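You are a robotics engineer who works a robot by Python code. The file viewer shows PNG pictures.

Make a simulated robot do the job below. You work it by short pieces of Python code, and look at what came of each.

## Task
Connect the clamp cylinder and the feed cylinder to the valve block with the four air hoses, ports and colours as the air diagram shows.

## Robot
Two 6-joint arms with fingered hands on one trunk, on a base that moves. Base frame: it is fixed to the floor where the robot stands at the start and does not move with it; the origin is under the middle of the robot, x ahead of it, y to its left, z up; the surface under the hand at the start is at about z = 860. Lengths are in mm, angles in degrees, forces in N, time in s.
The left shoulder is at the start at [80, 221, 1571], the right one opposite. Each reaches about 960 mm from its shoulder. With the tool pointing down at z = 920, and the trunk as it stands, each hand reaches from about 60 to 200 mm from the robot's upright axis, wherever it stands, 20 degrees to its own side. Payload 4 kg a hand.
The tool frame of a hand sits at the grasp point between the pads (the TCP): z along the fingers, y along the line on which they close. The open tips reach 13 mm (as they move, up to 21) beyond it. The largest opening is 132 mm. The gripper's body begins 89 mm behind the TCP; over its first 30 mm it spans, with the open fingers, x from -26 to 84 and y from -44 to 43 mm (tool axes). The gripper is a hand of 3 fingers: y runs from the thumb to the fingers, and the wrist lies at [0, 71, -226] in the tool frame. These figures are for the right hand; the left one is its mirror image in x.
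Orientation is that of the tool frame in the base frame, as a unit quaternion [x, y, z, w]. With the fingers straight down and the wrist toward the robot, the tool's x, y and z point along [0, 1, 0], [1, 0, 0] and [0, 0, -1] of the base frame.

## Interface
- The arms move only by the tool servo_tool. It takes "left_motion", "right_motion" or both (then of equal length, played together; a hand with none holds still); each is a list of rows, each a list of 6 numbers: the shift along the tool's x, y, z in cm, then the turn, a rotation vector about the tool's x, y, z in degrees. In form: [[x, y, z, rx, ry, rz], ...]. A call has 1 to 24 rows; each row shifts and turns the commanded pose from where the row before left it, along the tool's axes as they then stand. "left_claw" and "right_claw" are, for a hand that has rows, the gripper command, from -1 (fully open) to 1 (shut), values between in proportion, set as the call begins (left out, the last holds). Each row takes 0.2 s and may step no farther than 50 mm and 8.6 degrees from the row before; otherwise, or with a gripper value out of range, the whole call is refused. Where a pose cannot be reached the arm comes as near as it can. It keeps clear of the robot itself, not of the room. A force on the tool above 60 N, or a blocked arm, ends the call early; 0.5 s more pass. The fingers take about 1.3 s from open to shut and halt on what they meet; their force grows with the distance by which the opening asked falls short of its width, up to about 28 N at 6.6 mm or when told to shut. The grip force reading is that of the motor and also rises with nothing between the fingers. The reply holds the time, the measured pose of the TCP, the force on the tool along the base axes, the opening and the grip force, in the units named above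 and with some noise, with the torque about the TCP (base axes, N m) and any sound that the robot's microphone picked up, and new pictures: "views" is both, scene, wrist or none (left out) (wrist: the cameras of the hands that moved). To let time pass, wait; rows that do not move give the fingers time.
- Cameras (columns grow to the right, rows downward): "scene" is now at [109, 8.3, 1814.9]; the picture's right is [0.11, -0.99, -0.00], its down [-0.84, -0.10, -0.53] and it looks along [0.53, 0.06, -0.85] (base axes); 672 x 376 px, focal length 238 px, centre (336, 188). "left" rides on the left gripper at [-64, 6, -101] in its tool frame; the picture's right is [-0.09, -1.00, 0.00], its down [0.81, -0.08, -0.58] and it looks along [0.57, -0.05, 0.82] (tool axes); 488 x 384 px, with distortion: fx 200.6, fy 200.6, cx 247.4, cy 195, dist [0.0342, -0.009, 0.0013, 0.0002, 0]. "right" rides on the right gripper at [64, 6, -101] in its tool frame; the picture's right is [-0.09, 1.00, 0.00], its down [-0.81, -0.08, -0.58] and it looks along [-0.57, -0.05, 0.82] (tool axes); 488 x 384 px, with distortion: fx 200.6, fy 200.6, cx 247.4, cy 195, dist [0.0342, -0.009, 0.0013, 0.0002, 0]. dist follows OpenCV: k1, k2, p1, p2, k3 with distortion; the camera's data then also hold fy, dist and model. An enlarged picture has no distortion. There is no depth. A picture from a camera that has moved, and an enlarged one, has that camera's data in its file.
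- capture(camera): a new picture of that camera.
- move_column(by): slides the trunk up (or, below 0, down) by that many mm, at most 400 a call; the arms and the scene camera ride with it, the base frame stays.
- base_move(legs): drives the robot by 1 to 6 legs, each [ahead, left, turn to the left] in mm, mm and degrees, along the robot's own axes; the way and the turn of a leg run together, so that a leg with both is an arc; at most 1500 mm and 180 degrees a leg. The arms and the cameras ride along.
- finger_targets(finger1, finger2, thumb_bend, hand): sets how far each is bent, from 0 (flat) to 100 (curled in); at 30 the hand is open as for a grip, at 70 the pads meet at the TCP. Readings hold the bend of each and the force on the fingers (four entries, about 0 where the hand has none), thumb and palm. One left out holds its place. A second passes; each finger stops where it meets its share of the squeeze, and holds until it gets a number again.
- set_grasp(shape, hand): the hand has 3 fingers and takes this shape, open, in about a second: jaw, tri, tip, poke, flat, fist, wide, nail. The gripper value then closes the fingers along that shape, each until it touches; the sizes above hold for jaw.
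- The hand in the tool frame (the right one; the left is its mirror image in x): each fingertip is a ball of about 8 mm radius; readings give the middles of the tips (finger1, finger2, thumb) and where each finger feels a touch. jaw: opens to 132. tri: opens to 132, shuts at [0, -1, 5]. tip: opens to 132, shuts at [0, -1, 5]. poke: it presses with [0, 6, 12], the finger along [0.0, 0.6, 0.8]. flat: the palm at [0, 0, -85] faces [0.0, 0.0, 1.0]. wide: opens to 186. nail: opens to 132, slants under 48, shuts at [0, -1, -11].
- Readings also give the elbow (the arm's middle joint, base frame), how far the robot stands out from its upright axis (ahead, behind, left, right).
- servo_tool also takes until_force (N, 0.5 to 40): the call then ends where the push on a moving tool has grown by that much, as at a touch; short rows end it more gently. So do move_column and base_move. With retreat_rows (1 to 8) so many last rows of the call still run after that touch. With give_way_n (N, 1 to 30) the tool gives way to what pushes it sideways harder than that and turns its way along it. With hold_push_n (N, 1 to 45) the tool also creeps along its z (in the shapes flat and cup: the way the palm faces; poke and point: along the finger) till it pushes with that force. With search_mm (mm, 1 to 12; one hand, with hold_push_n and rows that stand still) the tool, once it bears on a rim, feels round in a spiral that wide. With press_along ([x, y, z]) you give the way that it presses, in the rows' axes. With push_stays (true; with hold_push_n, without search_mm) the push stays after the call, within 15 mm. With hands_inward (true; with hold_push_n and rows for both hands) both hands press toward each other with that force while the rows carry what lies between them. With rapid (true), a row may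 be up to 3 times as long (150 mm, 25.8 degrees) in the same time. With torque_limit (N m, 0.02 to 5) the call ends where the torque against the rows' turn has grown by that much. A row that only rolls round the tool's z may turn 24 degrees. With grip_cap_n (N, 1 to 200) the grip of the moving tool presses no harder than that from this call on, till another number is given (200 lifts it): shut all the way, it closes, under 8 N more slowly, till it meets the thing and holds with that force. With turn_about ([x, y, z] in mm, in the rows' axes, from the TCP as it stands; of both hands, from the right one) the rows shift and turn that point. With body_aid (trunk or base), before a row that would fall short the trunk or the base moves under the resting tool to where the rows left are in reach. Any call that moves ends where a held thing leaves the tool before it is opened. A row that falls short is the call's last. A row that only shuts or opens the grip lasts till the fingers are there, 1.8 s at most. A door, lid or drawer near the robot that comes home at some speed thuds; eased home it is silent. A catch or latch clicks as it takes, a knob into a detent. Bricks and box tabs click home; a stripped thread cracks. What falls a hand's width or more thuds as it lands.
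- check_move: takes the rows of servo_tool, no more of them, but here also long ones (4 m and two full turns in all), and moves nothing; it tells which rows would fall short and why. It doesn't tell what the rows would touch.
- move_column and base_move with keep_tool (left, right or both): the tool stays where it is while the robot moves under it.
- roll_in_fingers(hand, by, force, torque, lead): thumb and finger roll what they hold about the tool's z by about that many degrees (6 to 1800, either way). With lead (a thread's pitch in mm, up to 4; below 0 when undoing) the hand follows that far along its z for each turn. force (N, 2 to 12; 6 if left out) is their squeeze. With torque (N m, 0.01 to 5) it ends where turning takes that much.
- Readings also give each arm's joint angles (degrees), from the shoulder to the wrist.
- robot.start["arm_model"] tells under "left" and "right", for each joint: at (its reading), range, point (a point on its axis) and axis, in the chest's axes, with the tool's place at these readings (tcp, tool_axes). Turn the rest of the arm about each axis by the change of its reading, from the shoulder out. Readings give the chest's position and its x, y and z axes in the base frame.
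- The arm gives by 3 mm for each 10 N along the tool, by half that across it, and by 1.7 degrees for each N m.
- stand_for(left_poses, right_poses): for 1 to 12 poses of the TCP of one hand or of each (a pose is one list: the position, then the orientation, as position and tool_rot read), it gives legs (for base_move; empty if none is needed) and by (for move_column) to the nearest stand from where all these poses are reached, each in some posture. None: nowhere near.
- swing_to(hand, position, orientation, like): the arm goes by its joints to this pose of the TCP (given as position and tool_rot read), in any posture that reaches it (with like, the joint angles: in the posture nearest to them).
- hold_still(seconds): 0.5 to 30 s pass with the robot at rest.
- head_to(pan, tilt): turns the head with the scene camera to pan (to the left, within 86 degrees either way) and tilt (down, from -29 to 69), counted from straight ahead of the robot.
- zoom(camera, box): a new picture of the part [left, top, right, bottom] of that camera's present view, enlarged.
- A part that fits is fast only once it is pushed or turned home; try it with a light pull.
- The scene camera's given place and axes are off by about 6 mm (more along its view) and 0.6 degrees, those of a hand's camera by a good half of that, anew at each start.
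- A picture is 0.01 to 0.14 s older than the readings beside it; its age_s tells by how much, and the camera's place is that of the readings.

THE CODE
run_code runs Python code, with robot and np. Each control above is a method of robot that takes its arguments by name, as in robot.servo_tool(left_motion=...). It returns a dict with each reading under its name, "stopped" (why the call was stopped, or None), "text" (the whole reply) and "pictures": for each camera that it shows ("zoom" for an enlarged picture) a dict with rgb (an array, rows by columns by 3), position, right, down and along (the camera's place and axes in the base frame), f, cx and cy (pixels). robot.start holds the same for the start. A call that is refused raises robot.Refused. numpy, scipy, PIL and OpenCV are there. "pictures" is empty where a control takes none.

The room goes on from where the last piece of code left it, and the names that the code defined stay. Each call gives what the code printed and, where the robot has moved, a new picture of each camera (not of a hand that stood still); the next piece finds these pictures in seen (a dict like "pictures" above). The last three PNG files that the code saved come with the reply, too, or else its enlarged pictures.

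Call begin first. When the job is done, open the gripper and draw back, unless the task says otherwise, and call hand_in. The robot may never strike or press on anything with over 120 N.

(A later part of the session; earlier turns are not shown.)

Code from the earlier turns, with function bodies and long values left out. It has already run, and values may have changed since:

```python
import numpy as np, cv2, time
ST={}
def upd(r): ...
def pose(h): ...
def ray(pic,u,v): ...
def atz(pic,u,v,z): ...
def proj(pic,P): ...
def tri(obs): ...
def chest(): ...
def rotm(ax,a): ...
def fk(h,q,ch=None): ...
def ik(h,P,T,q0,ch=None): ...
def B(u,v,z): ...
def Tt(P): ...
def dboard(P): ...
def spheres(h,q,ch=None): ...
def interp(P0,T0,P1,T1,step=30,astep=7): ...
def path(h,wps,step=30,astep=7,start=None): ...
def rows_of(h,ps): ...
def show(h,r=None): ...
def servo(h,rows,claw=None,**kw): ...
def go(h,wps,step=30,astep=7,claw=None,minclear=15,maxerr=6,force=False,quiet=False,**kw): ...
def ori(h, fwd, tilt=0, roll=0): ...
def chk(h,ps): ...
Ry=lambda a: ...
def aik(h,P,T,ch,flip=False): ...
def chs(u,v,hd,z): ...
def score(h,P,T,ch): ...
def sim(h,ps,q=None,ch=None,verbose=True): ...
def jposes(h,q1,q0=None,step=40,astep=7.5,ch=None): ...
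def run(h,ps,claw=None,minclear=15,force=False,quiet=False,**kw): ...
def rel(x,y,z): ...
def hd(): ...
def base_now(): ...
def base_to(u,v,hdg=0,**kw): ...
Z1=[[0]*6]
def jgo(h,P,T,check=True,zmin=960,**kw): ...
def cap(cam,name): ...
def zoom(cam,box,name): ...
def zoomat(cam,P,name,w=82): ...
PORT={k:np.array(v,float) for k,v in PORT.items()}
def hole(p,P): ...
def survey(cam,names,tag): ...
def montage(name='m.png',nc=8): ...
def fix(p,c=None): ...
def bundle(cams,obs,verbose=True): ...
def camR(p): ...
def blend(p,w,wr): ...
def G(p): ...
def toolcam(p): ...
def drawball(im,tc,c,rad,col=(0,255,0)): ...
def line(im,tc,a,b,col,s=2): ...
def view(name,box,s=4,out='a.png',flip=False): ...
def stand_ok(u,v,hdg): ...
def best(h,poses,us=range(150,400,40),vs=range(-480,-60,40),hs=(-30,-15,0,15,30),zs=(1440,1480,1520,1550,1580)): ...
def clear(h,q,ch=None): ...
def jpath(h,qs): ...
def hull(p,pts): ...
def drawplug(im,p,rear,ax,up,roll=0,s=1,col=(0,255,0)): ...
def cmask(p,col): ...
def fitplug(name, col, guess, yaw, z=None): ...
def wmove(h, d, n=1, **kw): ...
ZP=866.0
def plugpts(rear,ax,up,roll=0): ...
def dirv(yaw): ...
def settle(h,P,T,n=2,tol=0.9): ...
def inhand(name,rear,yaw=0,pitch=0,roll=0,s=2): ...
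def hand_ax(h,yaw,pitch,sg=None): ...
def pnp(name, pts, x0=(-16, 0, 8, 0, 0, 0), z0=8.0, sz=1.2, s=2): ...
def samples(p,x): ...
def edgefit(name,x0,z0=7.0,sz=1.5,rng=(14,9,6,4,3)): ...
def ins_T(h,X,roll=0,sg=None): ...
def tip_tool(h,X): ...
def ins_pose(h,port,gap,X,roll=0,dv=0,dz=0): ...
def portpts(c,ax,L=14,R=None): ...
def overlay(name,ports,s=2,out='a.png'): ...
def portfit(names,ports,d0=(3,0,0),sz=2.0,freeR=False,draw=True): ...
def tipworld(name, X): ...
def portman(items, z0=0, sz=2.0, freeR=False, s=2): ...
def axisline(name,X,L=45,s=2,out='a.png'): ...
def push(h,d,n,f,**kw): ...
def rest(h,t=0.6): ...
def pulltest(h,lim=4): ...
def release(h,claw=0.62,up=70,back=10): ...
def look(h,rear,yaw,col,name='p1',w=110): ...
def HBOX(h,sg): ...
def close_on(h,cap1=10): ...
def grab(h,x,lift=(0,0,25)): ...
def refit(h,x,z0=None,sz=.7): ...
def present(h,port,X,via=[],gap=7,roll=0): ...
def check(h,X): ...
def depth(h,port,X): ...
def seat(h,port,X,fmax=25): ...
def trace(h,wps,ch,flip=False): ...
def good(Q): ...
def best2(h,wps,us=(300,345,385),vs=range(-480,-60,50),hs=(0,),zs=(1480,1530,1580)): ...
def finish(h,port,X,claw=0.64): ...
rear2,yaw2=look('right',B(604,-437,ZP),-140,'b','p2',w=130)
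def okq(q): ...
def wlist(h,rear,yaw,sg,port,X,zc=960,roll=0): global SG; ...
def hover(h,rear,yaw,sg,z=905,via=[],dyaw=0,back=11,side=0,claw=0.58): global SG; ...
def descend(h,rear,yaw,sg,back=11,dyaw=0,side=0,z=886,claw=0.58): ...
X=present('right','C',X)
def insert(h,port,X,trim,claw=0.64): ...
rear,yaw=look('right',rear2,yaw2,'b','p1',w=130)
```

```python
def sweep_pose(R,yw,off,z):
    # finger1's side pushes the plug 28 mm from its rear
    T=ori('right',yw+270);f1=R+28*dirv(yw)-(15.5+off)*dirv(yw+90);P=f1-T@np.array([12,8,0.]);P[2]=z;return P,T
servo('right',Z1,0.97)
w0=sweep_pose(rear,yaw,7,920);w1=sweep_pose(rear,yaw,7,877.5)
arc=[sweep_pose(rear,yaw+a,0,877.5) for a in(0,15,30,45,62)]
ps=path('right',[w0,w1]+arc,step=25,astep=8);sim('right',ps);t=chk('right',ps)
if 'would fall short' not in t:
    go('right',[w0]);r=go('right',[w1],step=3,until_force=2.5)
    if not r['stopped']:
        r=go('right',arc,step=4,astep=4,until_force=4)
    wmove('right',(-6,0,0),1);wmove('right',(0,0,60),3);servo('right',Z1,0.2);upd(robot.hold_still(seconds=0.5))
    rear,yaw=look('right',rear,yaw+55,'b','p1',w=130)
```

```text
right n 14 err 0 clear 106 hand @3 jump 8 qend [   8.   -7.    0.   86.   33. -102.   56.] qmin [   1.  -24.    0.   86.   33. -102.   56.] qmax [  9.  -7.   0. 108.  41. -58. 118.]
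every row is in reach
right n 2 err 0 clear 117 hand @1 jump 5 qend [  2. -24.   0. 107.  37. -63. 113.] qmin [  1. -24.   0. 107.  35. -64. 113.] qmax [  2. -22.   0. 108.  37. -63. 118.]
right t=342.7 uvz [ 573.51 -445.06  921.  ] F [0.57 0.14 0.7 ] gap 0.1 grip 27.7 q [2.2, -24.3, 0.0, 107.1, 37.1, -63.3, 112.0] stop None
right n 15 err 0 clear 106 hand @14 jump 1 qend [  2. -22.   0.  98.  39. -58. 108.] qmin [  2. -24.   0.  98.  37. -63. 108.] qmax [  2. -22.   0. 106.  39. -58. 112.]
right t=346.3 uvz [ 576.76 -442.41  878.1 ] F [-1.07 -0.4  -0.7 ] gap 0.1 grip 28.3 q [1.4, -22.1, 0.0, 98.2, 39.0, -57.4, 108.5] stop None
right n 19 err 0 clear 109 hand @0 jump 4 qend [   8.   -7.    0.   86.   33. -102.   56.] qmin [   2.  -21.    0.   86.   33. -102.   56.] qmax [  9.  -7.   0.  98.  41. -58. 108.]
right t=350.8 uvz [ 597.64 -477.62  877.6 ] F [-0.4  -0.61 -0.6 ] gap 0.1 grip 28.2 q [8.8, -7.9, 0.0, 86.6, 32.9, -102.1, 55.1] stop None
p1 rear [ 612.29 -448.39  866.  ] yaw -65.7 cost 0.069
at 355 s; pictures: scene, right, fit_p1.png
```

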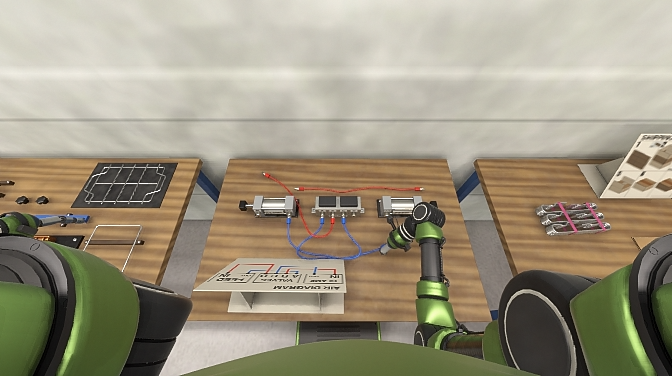

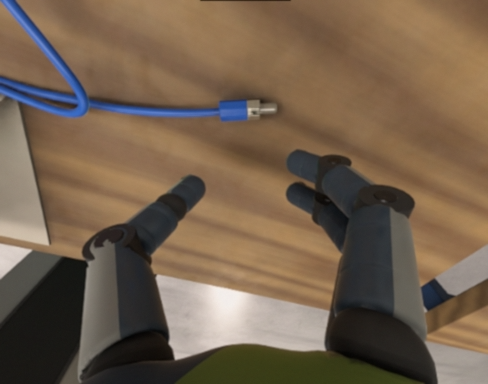

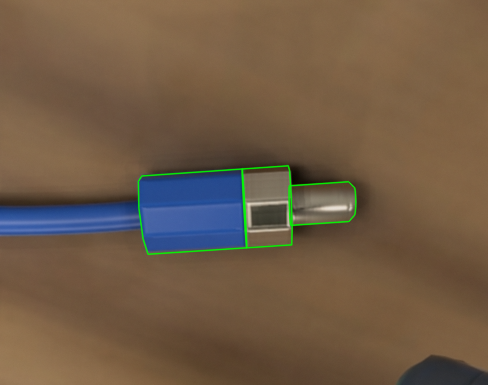

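```python
g=rear+11*dirv(yaw);ps=path('right',[(np.r_[g[:2],920],ori('right',yaw+180)),(np.r_[g[:2],874],None)],step=25,astep=8);sim('right',ps);t=chk('right',ps)
if 'would fall short' not in t:
    hover('right',rear,yaw,1,z=915);rear,yaw=look('right',rear,yaw,'b')
    x=descend('right',rear,yaw,1,back=11.5,dyaw=1.5)
```

```text
right n 14 err 0 clear 137 hand @13 jump 12 qend [ -2. -19.   0.  95.  22. -41. 145.] qmin [  -2.  -21.    0.   95.   20. -106.   67.] qmax [ 10. -11.   0. 104.  40. -41. 149.]
every row is in reach
right n 16 err 0 clear 142 fore @15 jump 9 qend [ -2. -20.   0. 103.  20. -47. 149.] qmin [  -2.  -20.    0.   99.   20. -107.   65.] qmax [ 10. -11.   0. 103.  40. -47. 149.]
right t=358.4 uvz [ 616.58 -459.79  915.6 ] F [-0.31 -0.32  0.  ] gap 28.1 grip 0.0 q [-1.3, -21.1, 0.0, 104.1, 20.6, -47.2, 147.6] stop None
aim [ 616.82 -458.42  915.  ]
p1 rear [ 612.47 -449.06  866.  ] yaw -66.2 cost 0.040
right n 2 err 0 clear 141 hand @1 jump 4 qend [ -1. -19.   0.  97.  23. -43. 144.] qmin [ -1. -20.   0.  97.  22. -46. 144.] qmax [ -1. -19.   0. 100.  23. -43. 146.]
right t=359.9 uvz [ 617.27 -457.91  885.4 ] F [ 0.32  0.01 -0.1 ] gap 28.1 grip 0.0 q [-1.3, -19.6, 0.0, 98.1, 22.6, -43.5, 144.4] stop None
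aim [ 617.11 -459.58  886.  ]
right t=363.2 uvz [ 616.83 -459.97  874.  ] F [0.27 1.17 2.  ] gap 28.1 grip 0.1 q [-1.2, -19.2, 0.0, 95.6, 23.6, -41.5, 143.1] stop stopped in row 12 (right hand): the force on the tool changed by as much as was asked; the commanded pose now lies on the row's line, as far along as the tool got
h1 rear [-10.39  -0.51   8.85] yaw,pitch,roll [ 2.06 -0.69  3.34] tip [35.57  1.14  8.3 ] score 2.81
at 364 s; pictures: scene, right, fit_p1.png, fit.png
```

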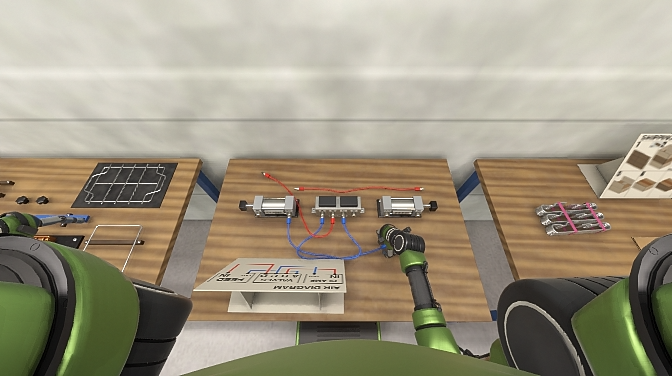

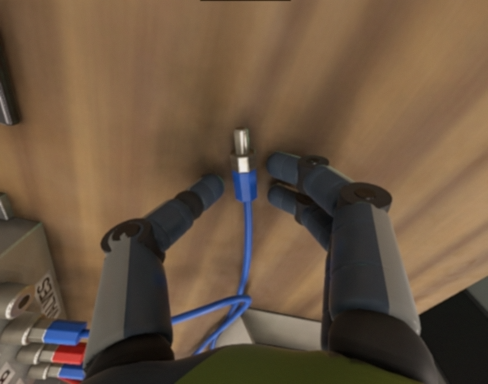

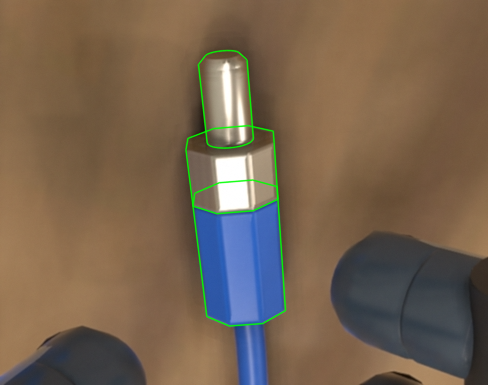

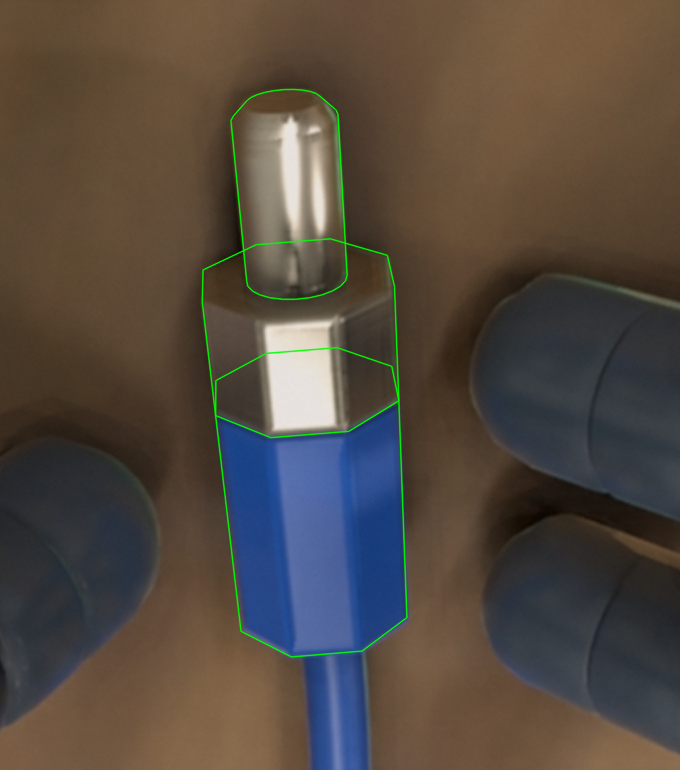

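```python
x[1]+=1.5;x[3]=-1
X=grab('right',x)
PORT['fOUT'][1]+=1;PORT['fIN'][1]+=1
X=present('right','fOUT',X,via=[(B(650,-478,930),ori('right',150))])
```

```text
right t=366.7 uvz [ 616.61 -458.02  874.  ] F [0.63 0.01 2.5 ] gap 12.8 grip 10.2 q [-1.5, -19.1, 0.0, 95.5, 23.3, -41.4, 143.5] stop None
right t=367.4 uvz [ 616.26 -458.12  873.8 ] F [-0.32 -0.01  2.  ] gap 12.4 grip 28.4 q [-1.5, -19.2, 0.0, 95.5, 23.3, -41.4, 143.4] stop None
[[11.5, 13.3, 4.3], [-11.3, 13.9, 5.2], [0.9, -12.3, 3.3]] [12.6, 13.1, 0.1, 0.0, 24.8, 0.0] [[11.8, 7.7, 5.0], [-10.6, 7.8, 4.7], [0.5, -6.9, 2.8]]
right t=368.8 uvz [ 616.67 -457.51  898.4 ] F [ 0.51 -0.37 -0.2 ] gap 12.5 grip 27.9 q [-1.5, -20.3, 0.0, 100.6, 21.7, -45.1, 145.7] stop None
[[11.5, 13.3, 4.3], [-11.3, 13.9, 5.2], [0.9, -12.3, 3.3]] [12.2, 12.9, 0.0, 0.1, 25.2, 0.1]
h3 rear [-9.62  0.51  8.5 ] yaw,pitch,roll [ 0.78 -1.76  7.28] tip [36.35  1.14  7.09] score 2.76
right n 17 err 0 clear 140 elbow @4 jump 8 qend [  8.   1.   0.  83.  39. -92.  81.] qmin [  0. -19.   0.  83.  26. -97.  81.] qmax [  9.   1.   0. 100.  40. -49. 138.]
right t=372.8 uvz [ 680.52 -478.8   910.  ] F [0.6  0.23 0.5 ] gap 12.6 grip 27.8 q [8.4, 0.0, 0.0, 84.2, 39.2, -92.5, 80.5] stop None
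h3 rear [-9.45  0.49  7.92] yaw,pitch,roll [ 0.16 -1.28  5.77] tip [36.54  0.62  6.89] score 2.73
right t=373.9 uvz [ 692.47 -480.47  912.4 ] F [-0.8   0.78 -0.3 ] gap 12.6 grip 28.5 q [8.7, 1.2, 0.0, 82.9, 39.6, -91.7, 80.4] stop None
right t=374.4 uvz [ 692.54 -480.59  912.5 ] F [-0.23  0.6  -0.3 ] gap 12.6 grip 27.8 q [8.7, 1.2, 0.0, 82.9, 39.6, -91.7, 80.4] stop None
aim [ 691.93 -479.45  910.6 ]
at 374 s; pictures: scene, right, fit.png, a.png
```

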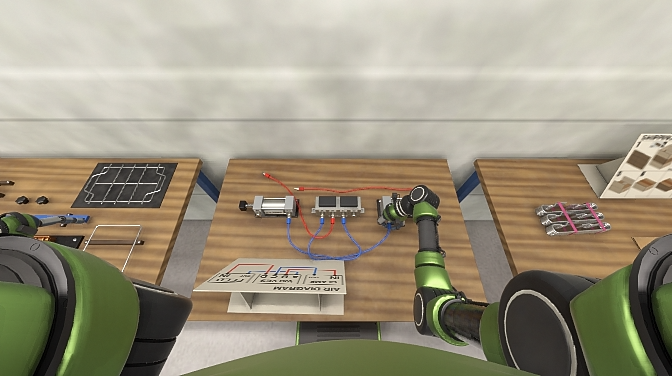

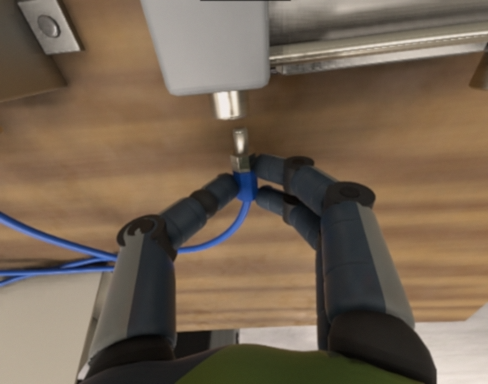

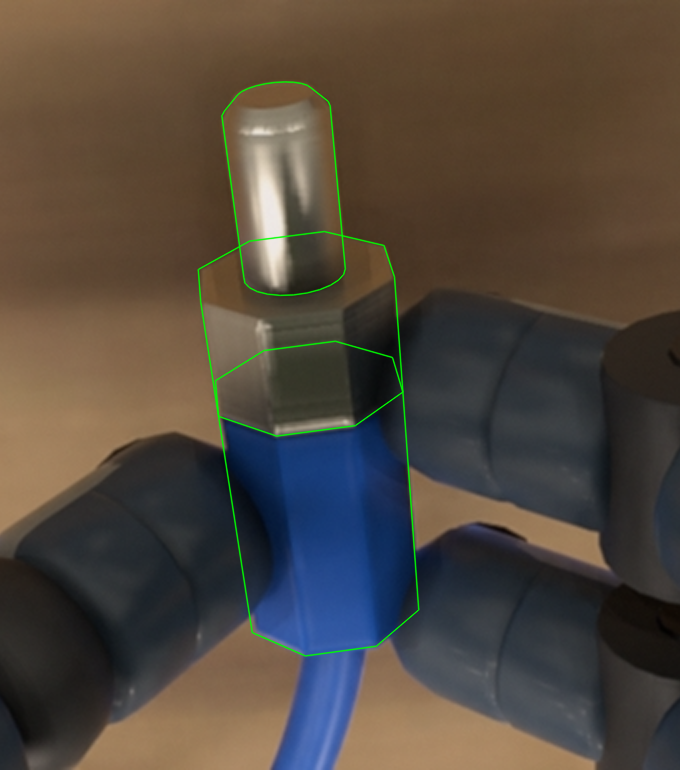

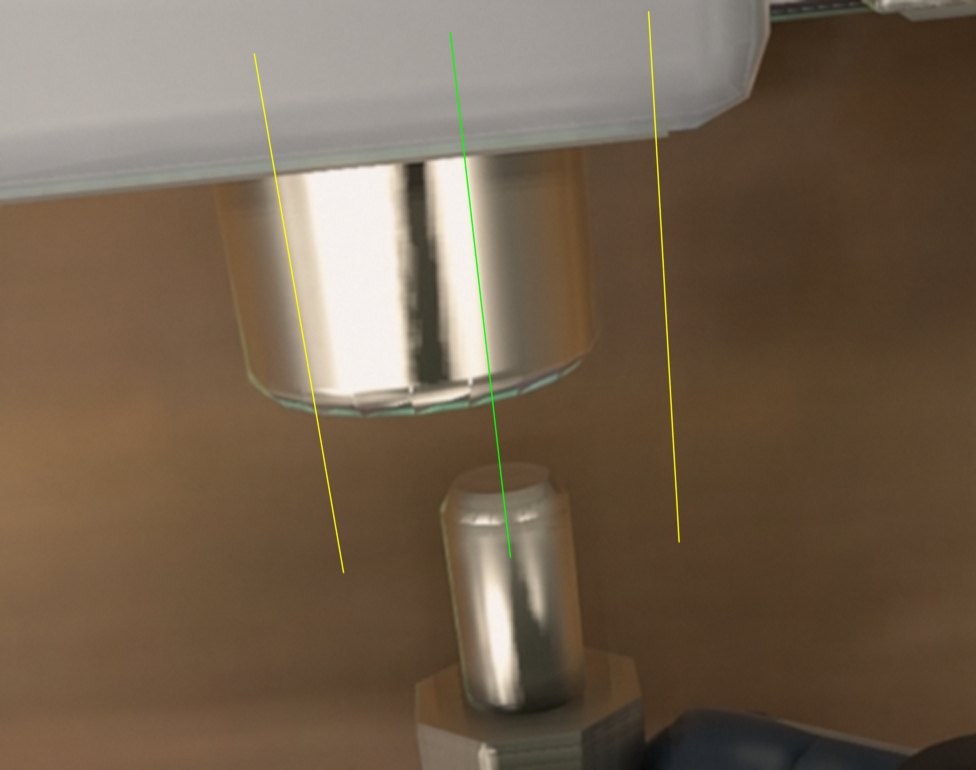

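```python
wmove('right',(1.5,3.8,-1.5),2);rest('right');check('right',X)
```

```text
right uvz [ 692.6  -476.73  911.7 ] Fmean [ 0.11  0.22 -0.16] M [-0.01 -0.05 -0.02] ff [12.4, 13.9, 0.0, 0.1, 26.0, 0.0]
at 376 s; pictures: scene, right, a.png
```

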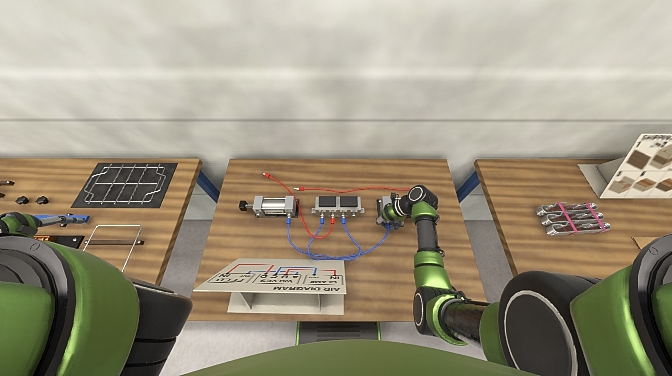

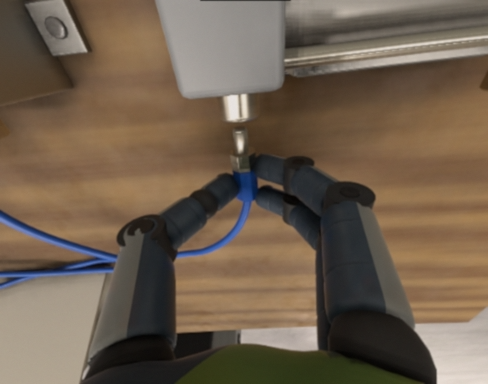

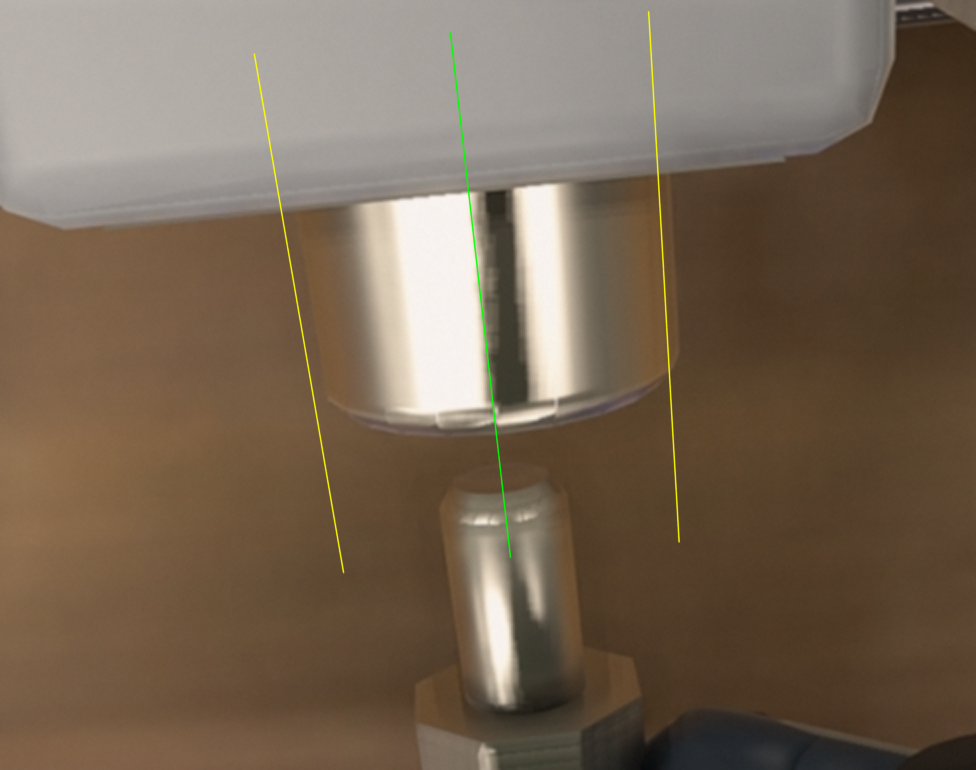

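```python
ok=insert('right','fOUT',X,(0,-0.7,-0.5))
```

```text
right t=379.4 uvz [ 698.07 -476.99  908.  ] F [-3.36  0.64  0.9 ] gap 12.5 grip 28.3 q [7.9, 2.4, 0.0, 81.0, 39.7, -90.7, 80.5] stop stopped in row 12 (right hand): the force on the tool changed by as much as was asked; the commanded pose now lies on the row's line, as far along as the tool got
right uvz [ 698.17 -477.02  908.4 ] Fmean [-1.96  0.37  0.26] M [ 0.03 -0.03 -0.01] ff [12.1, 13.3, 0.0, 0.0, 25.0, 0.0]
depth -0.7769916728489921
not entered
at 380 s; pictures: scene, right, a.png
```

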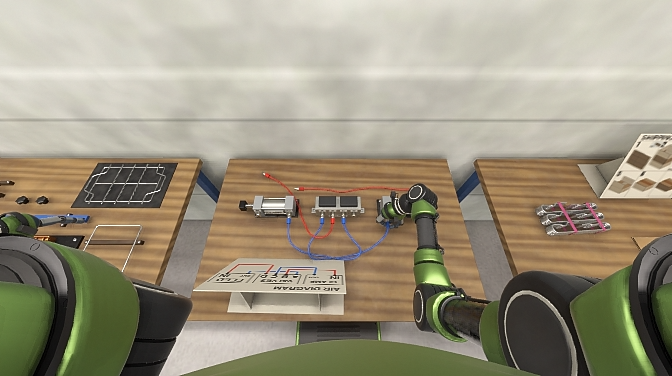

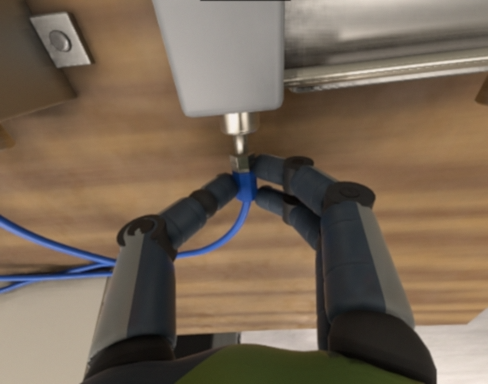

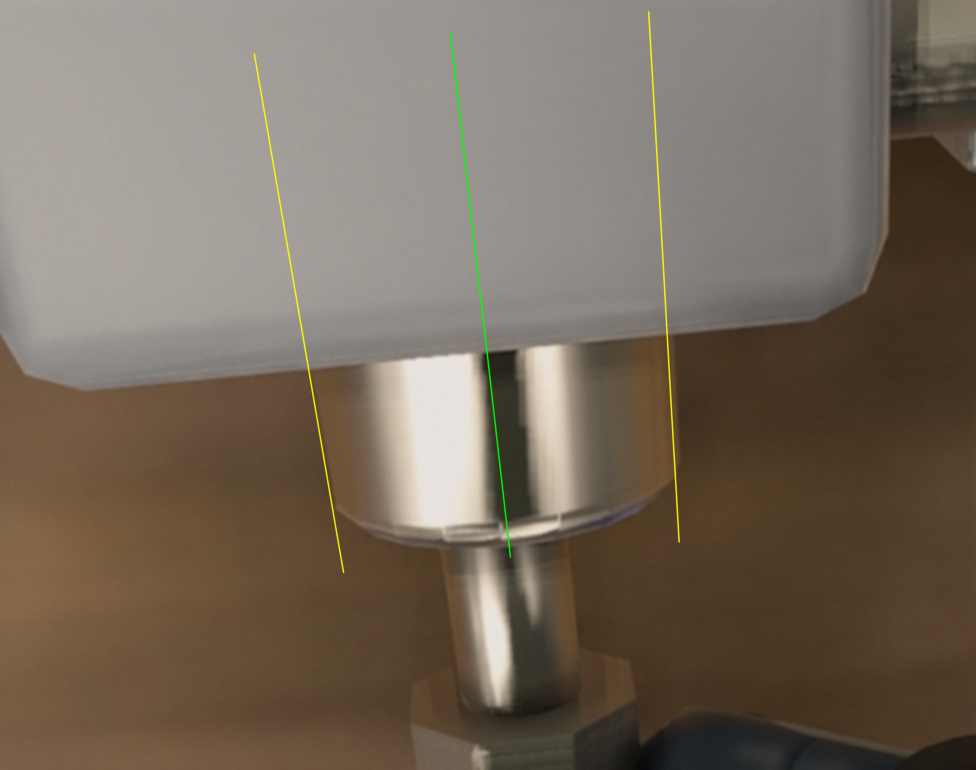

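```python
wmove('right',(-3,0,0),1)
ok=insert('right','fOUT',X,(0,0,1.8))
```

```text
right t=384.1 uvz [ 702.54 -477.46  910.5 ] F [-1.65  0.42  0.8 ] gap 12.6 grip 27.8 q [8.0, 2.9, 0.0, 80.7, 39.7, -90.9, 80.6] stop stopped in row 12 (right hand): the force on the tool changed by as much as was asked; the commanded pose now lies on the row's line, as far along as the tool got
right uvz [ 702.54 -477.46  910.5 ] Fmean [-0.96 -0.47  0.31] M [-0.   -0.01 -0.06] ff [12.7, 13.0, 0.0, 0.1, 25.2, 0.0]
depth 3.628048309371287
right uvz [ 702.88 -477.04  910.7 ] Fmean [-4.39 -0.3   0.37] M [-0.02 -0.   -0.06] ff [13.4, 13.1, 0.1, 0.1, 24.9, 0.1]
   depth 4.0 snap False [] None
right uvz [ 705.76 -477.21  910.9 ] Fmean [-6.42  0.03  0.37] M [-0.02 -0.02 -0.05] ff [12.7, 13.4, 0.0, 0.0, 25.3, 0.0]
   depth 6.8 snap False [] None
right uvz [ 707.4  -478.36  910.4 ] Fmean [-9.79 -0.56  1.44] M [-0.02 -0.02 -0.03] ff [13.2, 13.4, 0.0, 0.1, 25.5, 0.0]
   depth 8.4 snap False [] None
right uvz [ 708.92 -478.84  912.2 ] Fmean [-12.58   0.41   1.82] M [-0.02 -0.   -0.06] ff [12.7, 14.8, 0.0, 0.0, 26.8, 0.0]
   depth 10.0 snap False [] None
right uvz [ 709.58 -478.73  912.2 ] Fmean [-15.3    0.19   1.91] M [ 0.01 -0.   -0.02] ff [13.0, 14.8, 0.0, 0.0, 26.8, 0.0]
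   depth 10.6 snap False [] None
right uvz [ 713.55 -477.78  911.  ] Fmean [-14.95  -0.61   3.97] M [-0.02 -0.03 -0.02] ff [13.3, 14.9, 0.0, 0.0, 26.8, 0.0]
   depth 14.6 snap True ['heard: snap'] None
right uvz [ 713.55 -477.78  911.  ] Fmean [-15.13  -0.67   4.05] M [-0.01 -0.01 -0.06] ff [13.2, 14.9, 0.1, 0.0, 26.9, 0.0]
right uvz [ 713.17 -477.66  911.1 ] Fmean [-8.61 -2.15  2.6 ] M [-0.05 -0.06 -0.06] ff [13.9, 14.9, 0.0, 0.0, 25.6, 0.0]
right uvz [ 712.84 -478.4   910.6 ] Fmean [-1.75 -2.23  1.1 ] M [-0.03 -0.04 -0.07] ff [13.9, 14.6, 0.1, 0.0, 25.5, 0.1]
right uvz [ 712.68 -478.56  910.6 ] Fmean [ 2.54 -0.35  1.23] M [-0.03 -0.01 -0.1 ] ff [13.2, 13.7, 0.1, 0.0, 26.4, 0.1]
right uvz [ 712.52 -478.72  910.7 ] Fmean [ 4.78 -0.35  0.92] M [ 0.   -0.06 -0.05] ff [13.0, 13.2, 0.1, 0.0, 26.3, 0.0]
moved back 1.0284488249290007 pull 4.775097369941438
right t=400.3 uvz [ 712.48 -478.18  910.3 ] F [0.75 0.39 0.5 ] gap 24.5 grip 0.1 q [7.7, 4.4, 0.0, 78.9, 39.7, -90.6, 80.7] stop None
right t=401.9 uvz [ 710.28 -476.86  930.2 ] F [ 0.45 -0.56 -0.1 ] gap 22.5 grip 0.1 q [7.7, 3.5, 0.0, 83.5, 39.7, -93.4, 82.9] stop None
right t=403.1 uvz [ 700.22 -478.82  981.8 ] F [0.09 0.6  0.2 ] gap 22.5 grip 0.1 q [8.1, 1.2, 0.0, 94.5, 40.4, -100.2, 88.3] stop None
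at 403 s; pictures: scene, right, i1.png
```

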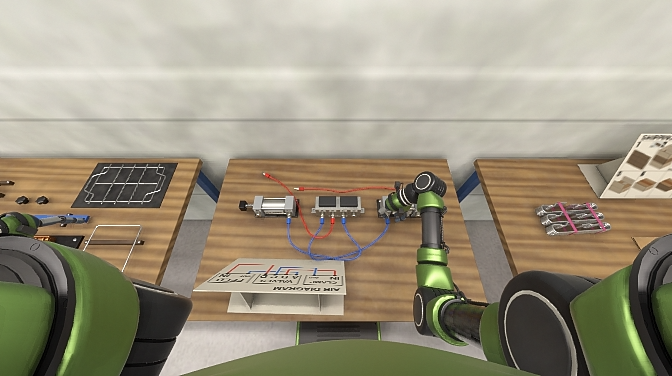

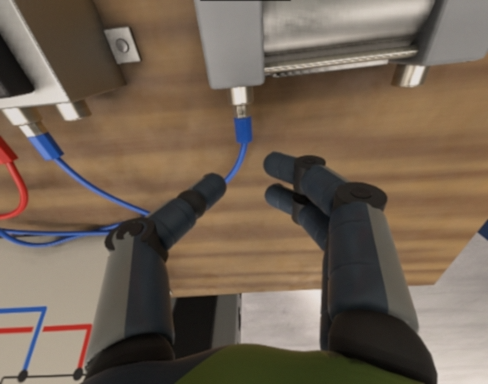

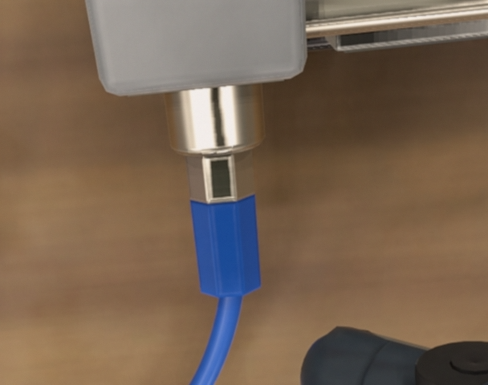

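```python
p=zoom('scene',[240,160,440,272],'s3')
for hh,sg in(('right',-1),('right',1),('left',-1)):
  for nm,rr,yy,port in(('r1L',B(935,35,ZP),50,'cIN'),('r2L',B(888,-119,ZP),90,'D'),('r2R',B(887,-634,ZP),-90,'fIN')):
    for roll in(0,20,-20):
        Xs=np.array([-10*sg,0,8.4,0,0,0.]);w=wlist(hh,rr,yy,sg,port,Xs,zc=1030,roll=roll)
        L=best2(hh,w,us=(200,290,385),vs=(-460,-380,-300,-220,-150,-100),zs=(1480,1580));print(hh,sg,nm,roll,len(L),L[:2])
```

```text
right -1 r1L 0 0 []
right -1 r1L 20 0 []
right -1 r1L -20 0 []
right -1 r2L 0 1 [(-23, 290, -100, 0, 1580, False, 42, 41, 34, 107, 151)]
right -1 r2L 20 2 [(13, 290, -150, 0, 1580, False, 29, 36, 32, 106, 146), (-16, 290, -100, 0, 1580, False, 42, 28, 34, 103, 151)]
right -1 r2L -20 0 []
right -1 r2R 0 0 []
right -1 r2R 20 0 []
right -1 r2R -20 0 []
right 1 r1L 0 0 []
right 1 r1L 20 0 []
right 1 r1L -20 0 []
right 1 r2L 0 0 []
right 1 r2L 20 0 []
right 1 r2L -20 0 []
right 1 r2R 0 0 []
right 1 r2R 20 0 []
right 1 r2R -20 0 []
left -1 r1L 0 4 [(-19, 290, -150, 0, 1580, True, 29, 152, 39, 108, 101), (-19, 290, -150, 0, 1580, False, 29, 42, 39, 108, 134)]
left -1 r1L 20 3 [(-17, 290, -100, 0, 1580, False, 29, 40, 35, 101, 139), (-18, 290, -220, 0, 1580, False, 22, 47, 41, 108, 126)]
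left -1 r1L -20 2 [(-22, 290, -100, 0, 1580, True, 29, 155, 35, 107, 107), (-22, 290, -100, 0, 1580, False, 29, 61, 35, 107, 139)]
left -1 r2L 0 1 [(-24, 290, -460, 0, 1580, False, 53, 40, 34, 98, 162)]
left -1 r2L 20 1 [(-20, 290, -460, 0, 1580, False, 53, 19, 34, 99, 162)]
left -1 r2L -20 2 [(-31, 290, -460, 0, 1580, False, 53, 60, 34, 101, 162), (-64, 200, -460, 0, 1480, False, 52, 64, 44, 107, 166)]
left -1 r2R 0 0 []
left -1 r2R 20 0 []
left -1 r2R -20 0 []
at 403 s; pictures: s3.png
```

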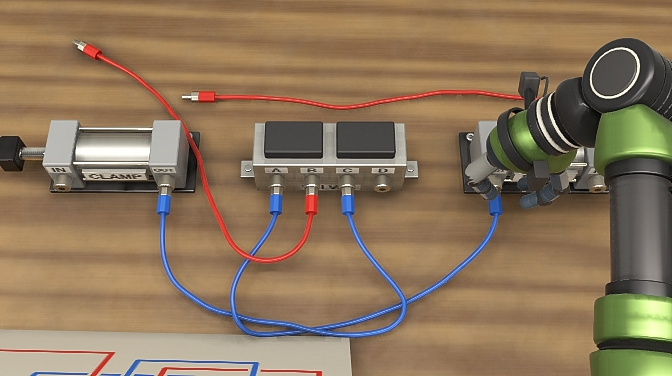

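```python
print([Tt(atz(p,*uv,ZP)).round(0) for uv in[(100,55),(74,42),(215,96),(182,96)]])
GR=dict(us=(100,150,200,250,300,345,385),vs=(-480,-420,-360,-300,-240,-170,-100),hs=(-25,0,25),zs=(1480,1530,1580))
for hh,sg,nm,rr,yy,port,rolls in(('right',-1,'r1L',B(945,50,ZP),58,'cIN',(0,15,30)),('left',-1,'r1L',B(945,50,ZP),58,'cIN',(0,-20,20)),('right',-1,'r2L',B(888,-119,ZP),90,'D',(15,28)),('left',-1,'r2L',B(888,-119,ZP),90,'D',(15,)),('right',1,'r2R',B(887,-634,ZP),-90,'fIN',(0,-15))):
    Xs=np.array([-10*sg,0,8.4,0,0,0.]);w=wlist(hh,rr,yy,sg,port,Xs,zc=1000)
    L=best(hh,w[:2],**GR);print(hh,nm,'PICK',len(L),L[:2],[l for l in L if l[3]==0][:3])
    for roll in rolls:
        w=wlist(hh,rr,yy,sg,port,Xs,zc=990,roll=roll);L=best(hh,w[2:],**GR);print('    INS roll',roll,len(L),L[:2],[l for l in L if l[3]==0][:3])
```

```text
[array([953.,  41., 866.]), array([975.,  82., 866.]), array([ 886., -126.,  866.]), array([886., -81., 866.])]
right r1L PICK 1 [(74, 385, -100, 0, 1480, 30, 89, 44)] [(74, 385, -100, 0, 1480, 30, 89, 44)]
    INS roll 0 0 [] []
    INS roll 15 1 [(55, 100, -100, 25, 1580, 27, 106, 14)] []
    INS roll 30 53 [(91, 300, -300, 25, 1580, 42, 100, 40), (91, 300, -360, 25, 1530, 33, 103, 42)] [(90, 385, -240, 0, 1580, 45, 101, 64), (90, 385, -300, 0, 1530, 37, 104, 67), (90, 345, -240, 0, 1580, 35, 99, 60)]
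left r1L PICK 102 [(72, 385, -100, 0, 1580, 64, 63, 3), (72, 385, -170, 0, 1580, 64, 67, 6)] [(72, 385, -100, 0, 1580, 64, 63, 3), (72, 385, -170, 0, 1580, 64, 67, 6), (72, 385, -170, 0, 1530, 76, 74, 6)]
    INS roll 0 58 [(41, 150, -360, 0, 1580, 24, 109, 31), (38, 250, -360, 25, 1580, 29, 109, 5)] [(41, 150, -360, 0, 1580, 24, 109, 31), (27, 100, -240, 0, 1580, 22, 101, 17), (20, 150, -300, 0, 1580, 42, 107, 25)]
    INS roll -20 23 [(10, 150, -170, 0, 1580, 34, 105, 19), (9, 150, -100, 0, 1580, 42, 99, 11)] [(10, 150, -170, 0, 1580, 34, 105, 19), (9, 150, -100, 0, 1580, 42, 99, 11), (-8, 200, -170, 0, 1580, 54, 108, 21)]
    INS roll 20 116 [(49, 150, -480, -25, 1580, 43, 106, 69), (37, 100, -420, -25, 1580, 42, 104, 60)] [(36, 200, -480, 0, 1580, 45, 105, 37), (35, 100, -360, 0, 1580, 18, 97, 20), (31, 150, -420, 0, 1580, 39, 102, 28)]
right r2L PICK 77 [(136, 385, -300, 0, 1530, 42, 72, 49), (136, 385, -360, 0, 1480, 36, 76, 53)] [(136, 385, -300, 0, 1530, 42, 72, 49), (136, 385, -360, 0, 1480, 36, 76, 53), (134, 345, -300, 0, 1530, 22, 68, 46)]
    INS roll 15 90 [(107, 300, -360, -25, 1580, 56, 108, 57), (107, 300, -420, -25, 1580, 43, 108, 63)] [(107, 200, -360, 0, 1580, 57, 108, 31), (107, 200, -420, 0, 1580, 46, 108, 37), (107, 200, -480, 0, 1580, 21, 106, 42)]
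    INS roll 28 151 [(117, 385, -360, 0, 1580, 95, 107, 41), (117, 385, -420, 0, 1580, 89, 108, 49)] [(117, 385, -360, 0, 1580, 95, 107, 41), (117, 385, -420, 0, 1580, 89, 108, 49), (117, 385, -480, 0, 1580, 81, 109, 55)]
left r2L PICK 100 [(78, 300, -100, 0, 1580, 43, 59, 27), (74, 150, -420, -25, 1580, 27, 54, 41)] [(78, 300, -100, 0, 1580, 43, 59, 27), (73, 385, -100, 0, 1580, 66, 65, 33), (72, 345, -100, 0, 1580, 57, 63, 30)]
    INS roll 15 257 [(93, 385, -100, 0, 1580, 52, 72, 64), (88, 300, -100, 0, 1580, 28, 69, 56)] [(93, 385, -100, 0, 1580, 52, 72, 64), (88, 300, -100, 0, 1580, 28, 69, 56), (86, 345, -100, 0, 1580, 44, 71, 60)]
right r2R PICK 101 [(138, 385, -170, 0, 1580, 63, 66, 35), (138, 385, -240, 0, 1580, 71, 64, 27)] [(138, 385, -170, 0, 1580, 63, 66, 35), (138, 385, -240, 0, 1580, 71, 64, 27), (138, 385, -240, 0, 1530, 82, 72, 27)]
    INS roll 0 80 [(276, 300, -420, 0, 1580, 91, 101, 7), (276, 300, -420, -25, 1580, 72, 98, 21)] [(276, 300, -420, 0, 1580, 91, 101, 7), (276, 300, -480, 0, 1580, 91, 93, 4), (276, 300, -480, 0, 1530, 100, 100, 4)]
    INS roll -15 123 [(276, 200, -480, -25, 1580, 42, 88, 36), (276, 200, -480, -25, 1530, 57, 96, 36)] [(275, 345, -480, 0, 1580, 98, 91, 18), (275, 345, -480, 0, 1530, 107, 99, 18), (275, 345, -480, 0, 1480, 115, 107, 18)]
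at 403 s; pictures: none, as the robot has not moved
```

```python
go('right',[(B(720,-480,1020),ori('right',180,-10))],claw=0.58)
jgo('right',B(730,-420,1060),ori('right',30,0,12),zmin=1000)
q=ST['right_joint angles'];print([(round(clear('right',q,chs(u,v,0,1584))[0]),round(clear('left',ST['left_joint angles'],chs(u,v,0,1584))[0])) for u,v in((238,-274),(290,-215),(340,-160),(385,-100))])
r=base_to(382,-103,0);show('right');print(Tt(ST['chest position']))
```

```text
right n 2 err 0 clear 151 elbow @0 jump 4 qend [  9.  -1.   0. 103.  41. -97.  85.] qmin [  8.  -1.   0.  99.  41. -99.  85.] qmax [  9.   0.   0. 103.  41. -97.  87.]
right t=404.0 uvz [ 720.26 -480.11 1019.2 ] F [-0.44 -0.07  0.  ] gap 26.1 grip 0.2 q [8.9, -2.0, 0.0, 104.0, 41.5, -97.4, 84.3] stop None
every row is in reach
right n 30 err 0 clear 120 elbow @29 jump 7 qend [ -13.    7.    0.  103.  -27.  -99. -114.] qmin [ -13.   -1.    0.  103.  -27.  -99. -114.] qmax [  8.   7.   0. 103.  39. -97.  78.]
right t=411.1 uvz [ 730.24 -420.55 1059.  ] F [ 0.01 -0.32 -0.5 ] gap 26.2 grip 0.1 q [-13.2, 6.1, 0.0, 103.8, -26.9, -99.9, -113.6] stop None
[(120, 148), (80, 177), (63, 221), (82, 271)]
base (array([ 380.52, -107.71]), -0.10000000000000142) None t 413.3
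right t=413.3 uvz [ 877.18 -248.47 1059.2 ] F [ 1.14 -0.36 -0.2 ] gap 26.2 grip 0.1 q [-13.3, 6.2, 0.0, 103.6, -26.9, -99.9, -113.5] stop None
[ 386.05 -101.17 1584.6 ]
at 413 s; pictures: scene, right, left
```

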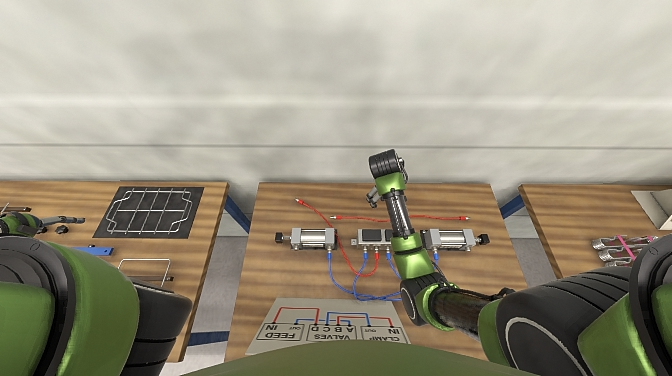

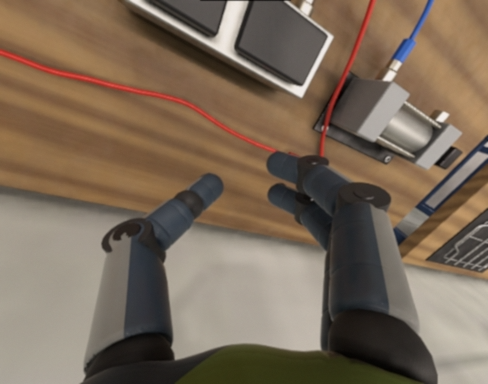

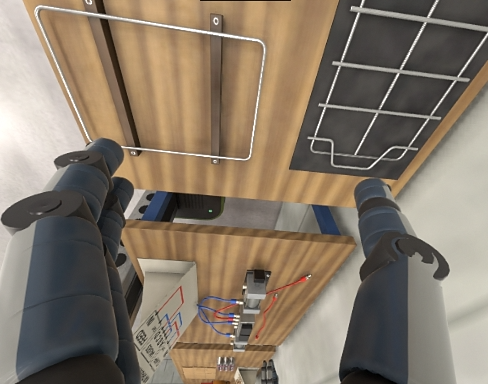

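```python
SG=-1
go('right',[(B(930,-60,1060),ori('right',55,0,6)),(B(952,50,1040),ori('right',62))],step=30,astep=6)
print(clear('right',ST['right_joint angles'],chs(386,-101,0,1478)))
r=upd(robot.move_column(by=-106));show('right',r)
rear,yaw=look('right',B(956,46,ZP),62,'r')
```

```text
right n 11 err 0 clear 72 hand @10 jump 8 qend [ -43.   35.    0.   55.  -38.  -78. -105.] qmin [ -43.    8.    0.   55.  -38.  -98. -115.] qmax [ -16.   35.    0.  101.  -27.  -78. -105.]
right t=416.3 uvz [ 951.56   50.6  1041.4 ] F [ 0.35 -0.22  0.7 ] gap 26.2 grip 0.0 q [-43.8, 35.1, 0.0, 56.1, -38.4, -79.3, -104.6] stop None
(np.float64(75.29906691092447), 'hand')
right t=418.1 uvz [950.18  51.56 935.7 ] F [-0.47 -0.17  0.2 ] gap 26.2 grip 0.0 q [-43.8, 35.1, 0.0, 55.8, -38.4, -78.9, -104.3] stop None
p1 rear [961.73  53.48 866.  ] yaw 58.1 cost 0.037
at 418 s; pictures: scene, right, left, fit_p1.png
```

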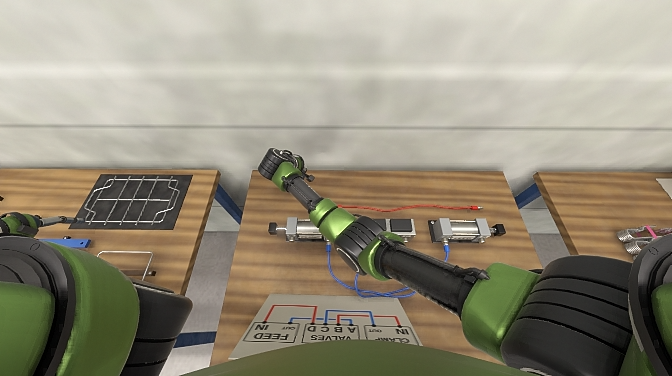

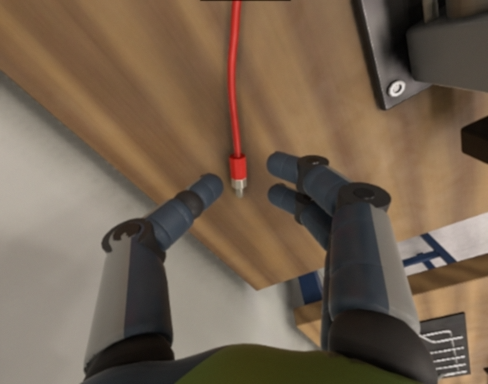

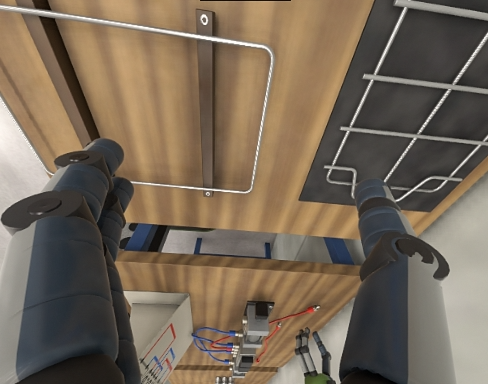

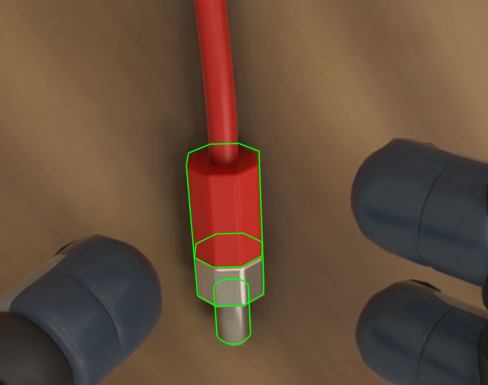

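```python
r=upd(robot.move_column(by=-15));
def HBOX(h,sg): return [183,115,313,217] if sg>0 else [186,143,306,237]
x=descend('right',rear,yaw,-1,back=11,dyaw=0)
```

```text
right n 2 err 0 clear 57 hand @1 jump 14 qend [-43.  46.   0.  30. -41. -70. -92.] qmin [-43.  40.   0.  30. -41. -75. -99.] qmax [-43.  46.   0.  44. -39. -70. -92.]
right t=419.9 uvz [967.84  60.36 885.5 ] F [-0.41  0.02 -0.3 ] gap 26.2 grip 0.1 q [-43.5, 44.0, 0.0, 34.0, -41.0, -71.4, -93.1] stop None
aim [967.54  62.82 886.  ]
right t=423.0 uvz [968.16  62.04 874.5 ] F [ 0.22  0.35 -0.1 ] gap 26.3 grip 0.0 q [-43.6, 45.8, 0.0, 28.8, -41.8, -69.0, -90.8] stop stopped in row 10 (right hand): the force on the tool changed by as much as was asked; the commanded pose now lies on the row's line, as far along as the tool got
h1 rear [ 9.93  1.68 10.69] yaw,pitch,roll [ 0.39 -1.2  -0.62] tip [-36.06   2.     9.73] score 2.48
at 423 s; pictures: scene, right, left, fit.png
```

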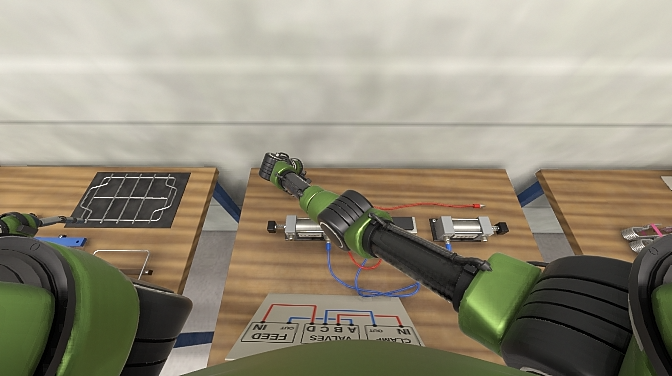

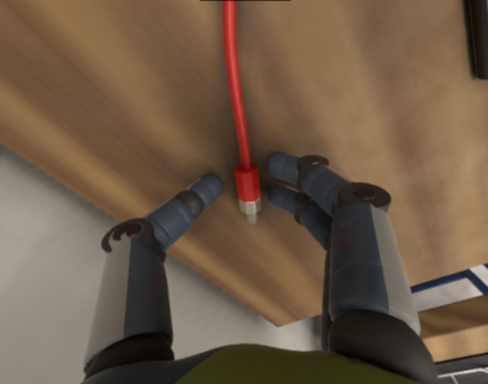

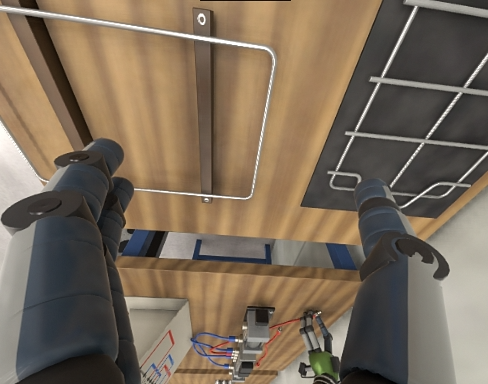

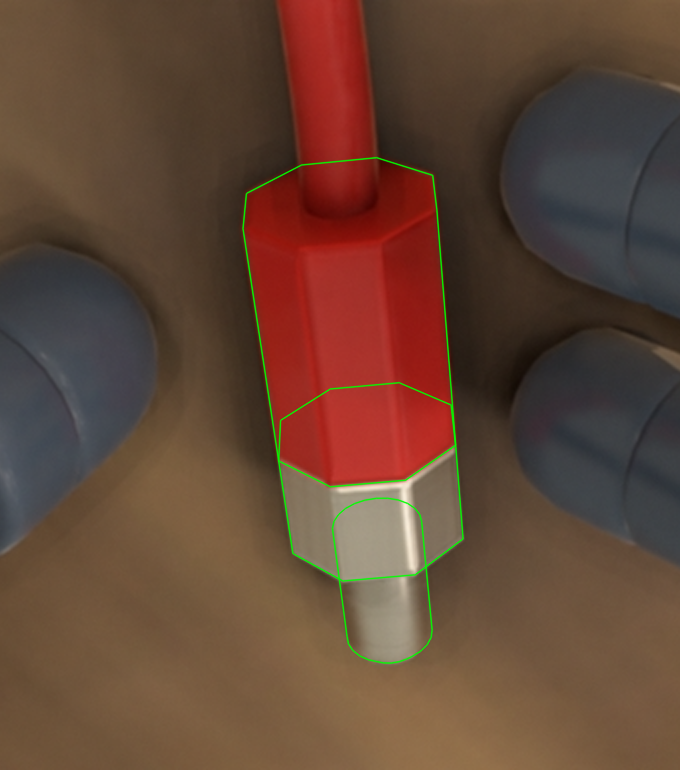

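```python
x[1]=1.0;x[0]=11;x[2]=8.5
X=grab('right',x)
```

```text
right t=425.9 uvz [969.2   62.66 875.1 ] F [ 0.32 -0.31  2.3 ] gap 10.8 grip 10.1 q [-43.5, 46.6, 0.0, 27.2, -42.0, -68.3, -90.1] stop None
right t=426.6 uvz [967.63  61.68 873.9 ] F [-0.2   0.38  1.8 ] gap 10.9 grip 28.5 q [-43.6, 46.5, 0.0, 27.4, -41.9, -68.4, -90.2] stop None
[[11.9, 13.4, 5.1], [-11.6, 13.3, 5.1], [0.3, -12.7, 3.3]] [14.4, 13.9, 0.0, 0.1, 26.5, 0.0] [[10.8, 8.1, 4.1], [-10.5, 8.1, 4.9], [0.1, -7.5, 2.7]]
right t=428.6 uvz [968.07  62.07 899.9 ] F [ 0.14 -0.57 -0.4 ] gap 10.9 grip 28.2 q [-43.5, 42.7, 0.0, 39.1, -40.2, -74.3, -95.7] stop None
[[11.9, 13.4, 5.1], [-11.6, 13.3, 5.1], [0.3, -12.7, 3.3]] [13.5, 12.9, 0.1, 0.1, 26.5, 0.0]
h3 rear [ 8.71  0.12 11.43] yaw,pitch,roll [-0.16 -2.12 -5.83] tip [-37.26  -0.     9.72] score 2.56
at 429 s; pictures: scene, right, fit.png
```

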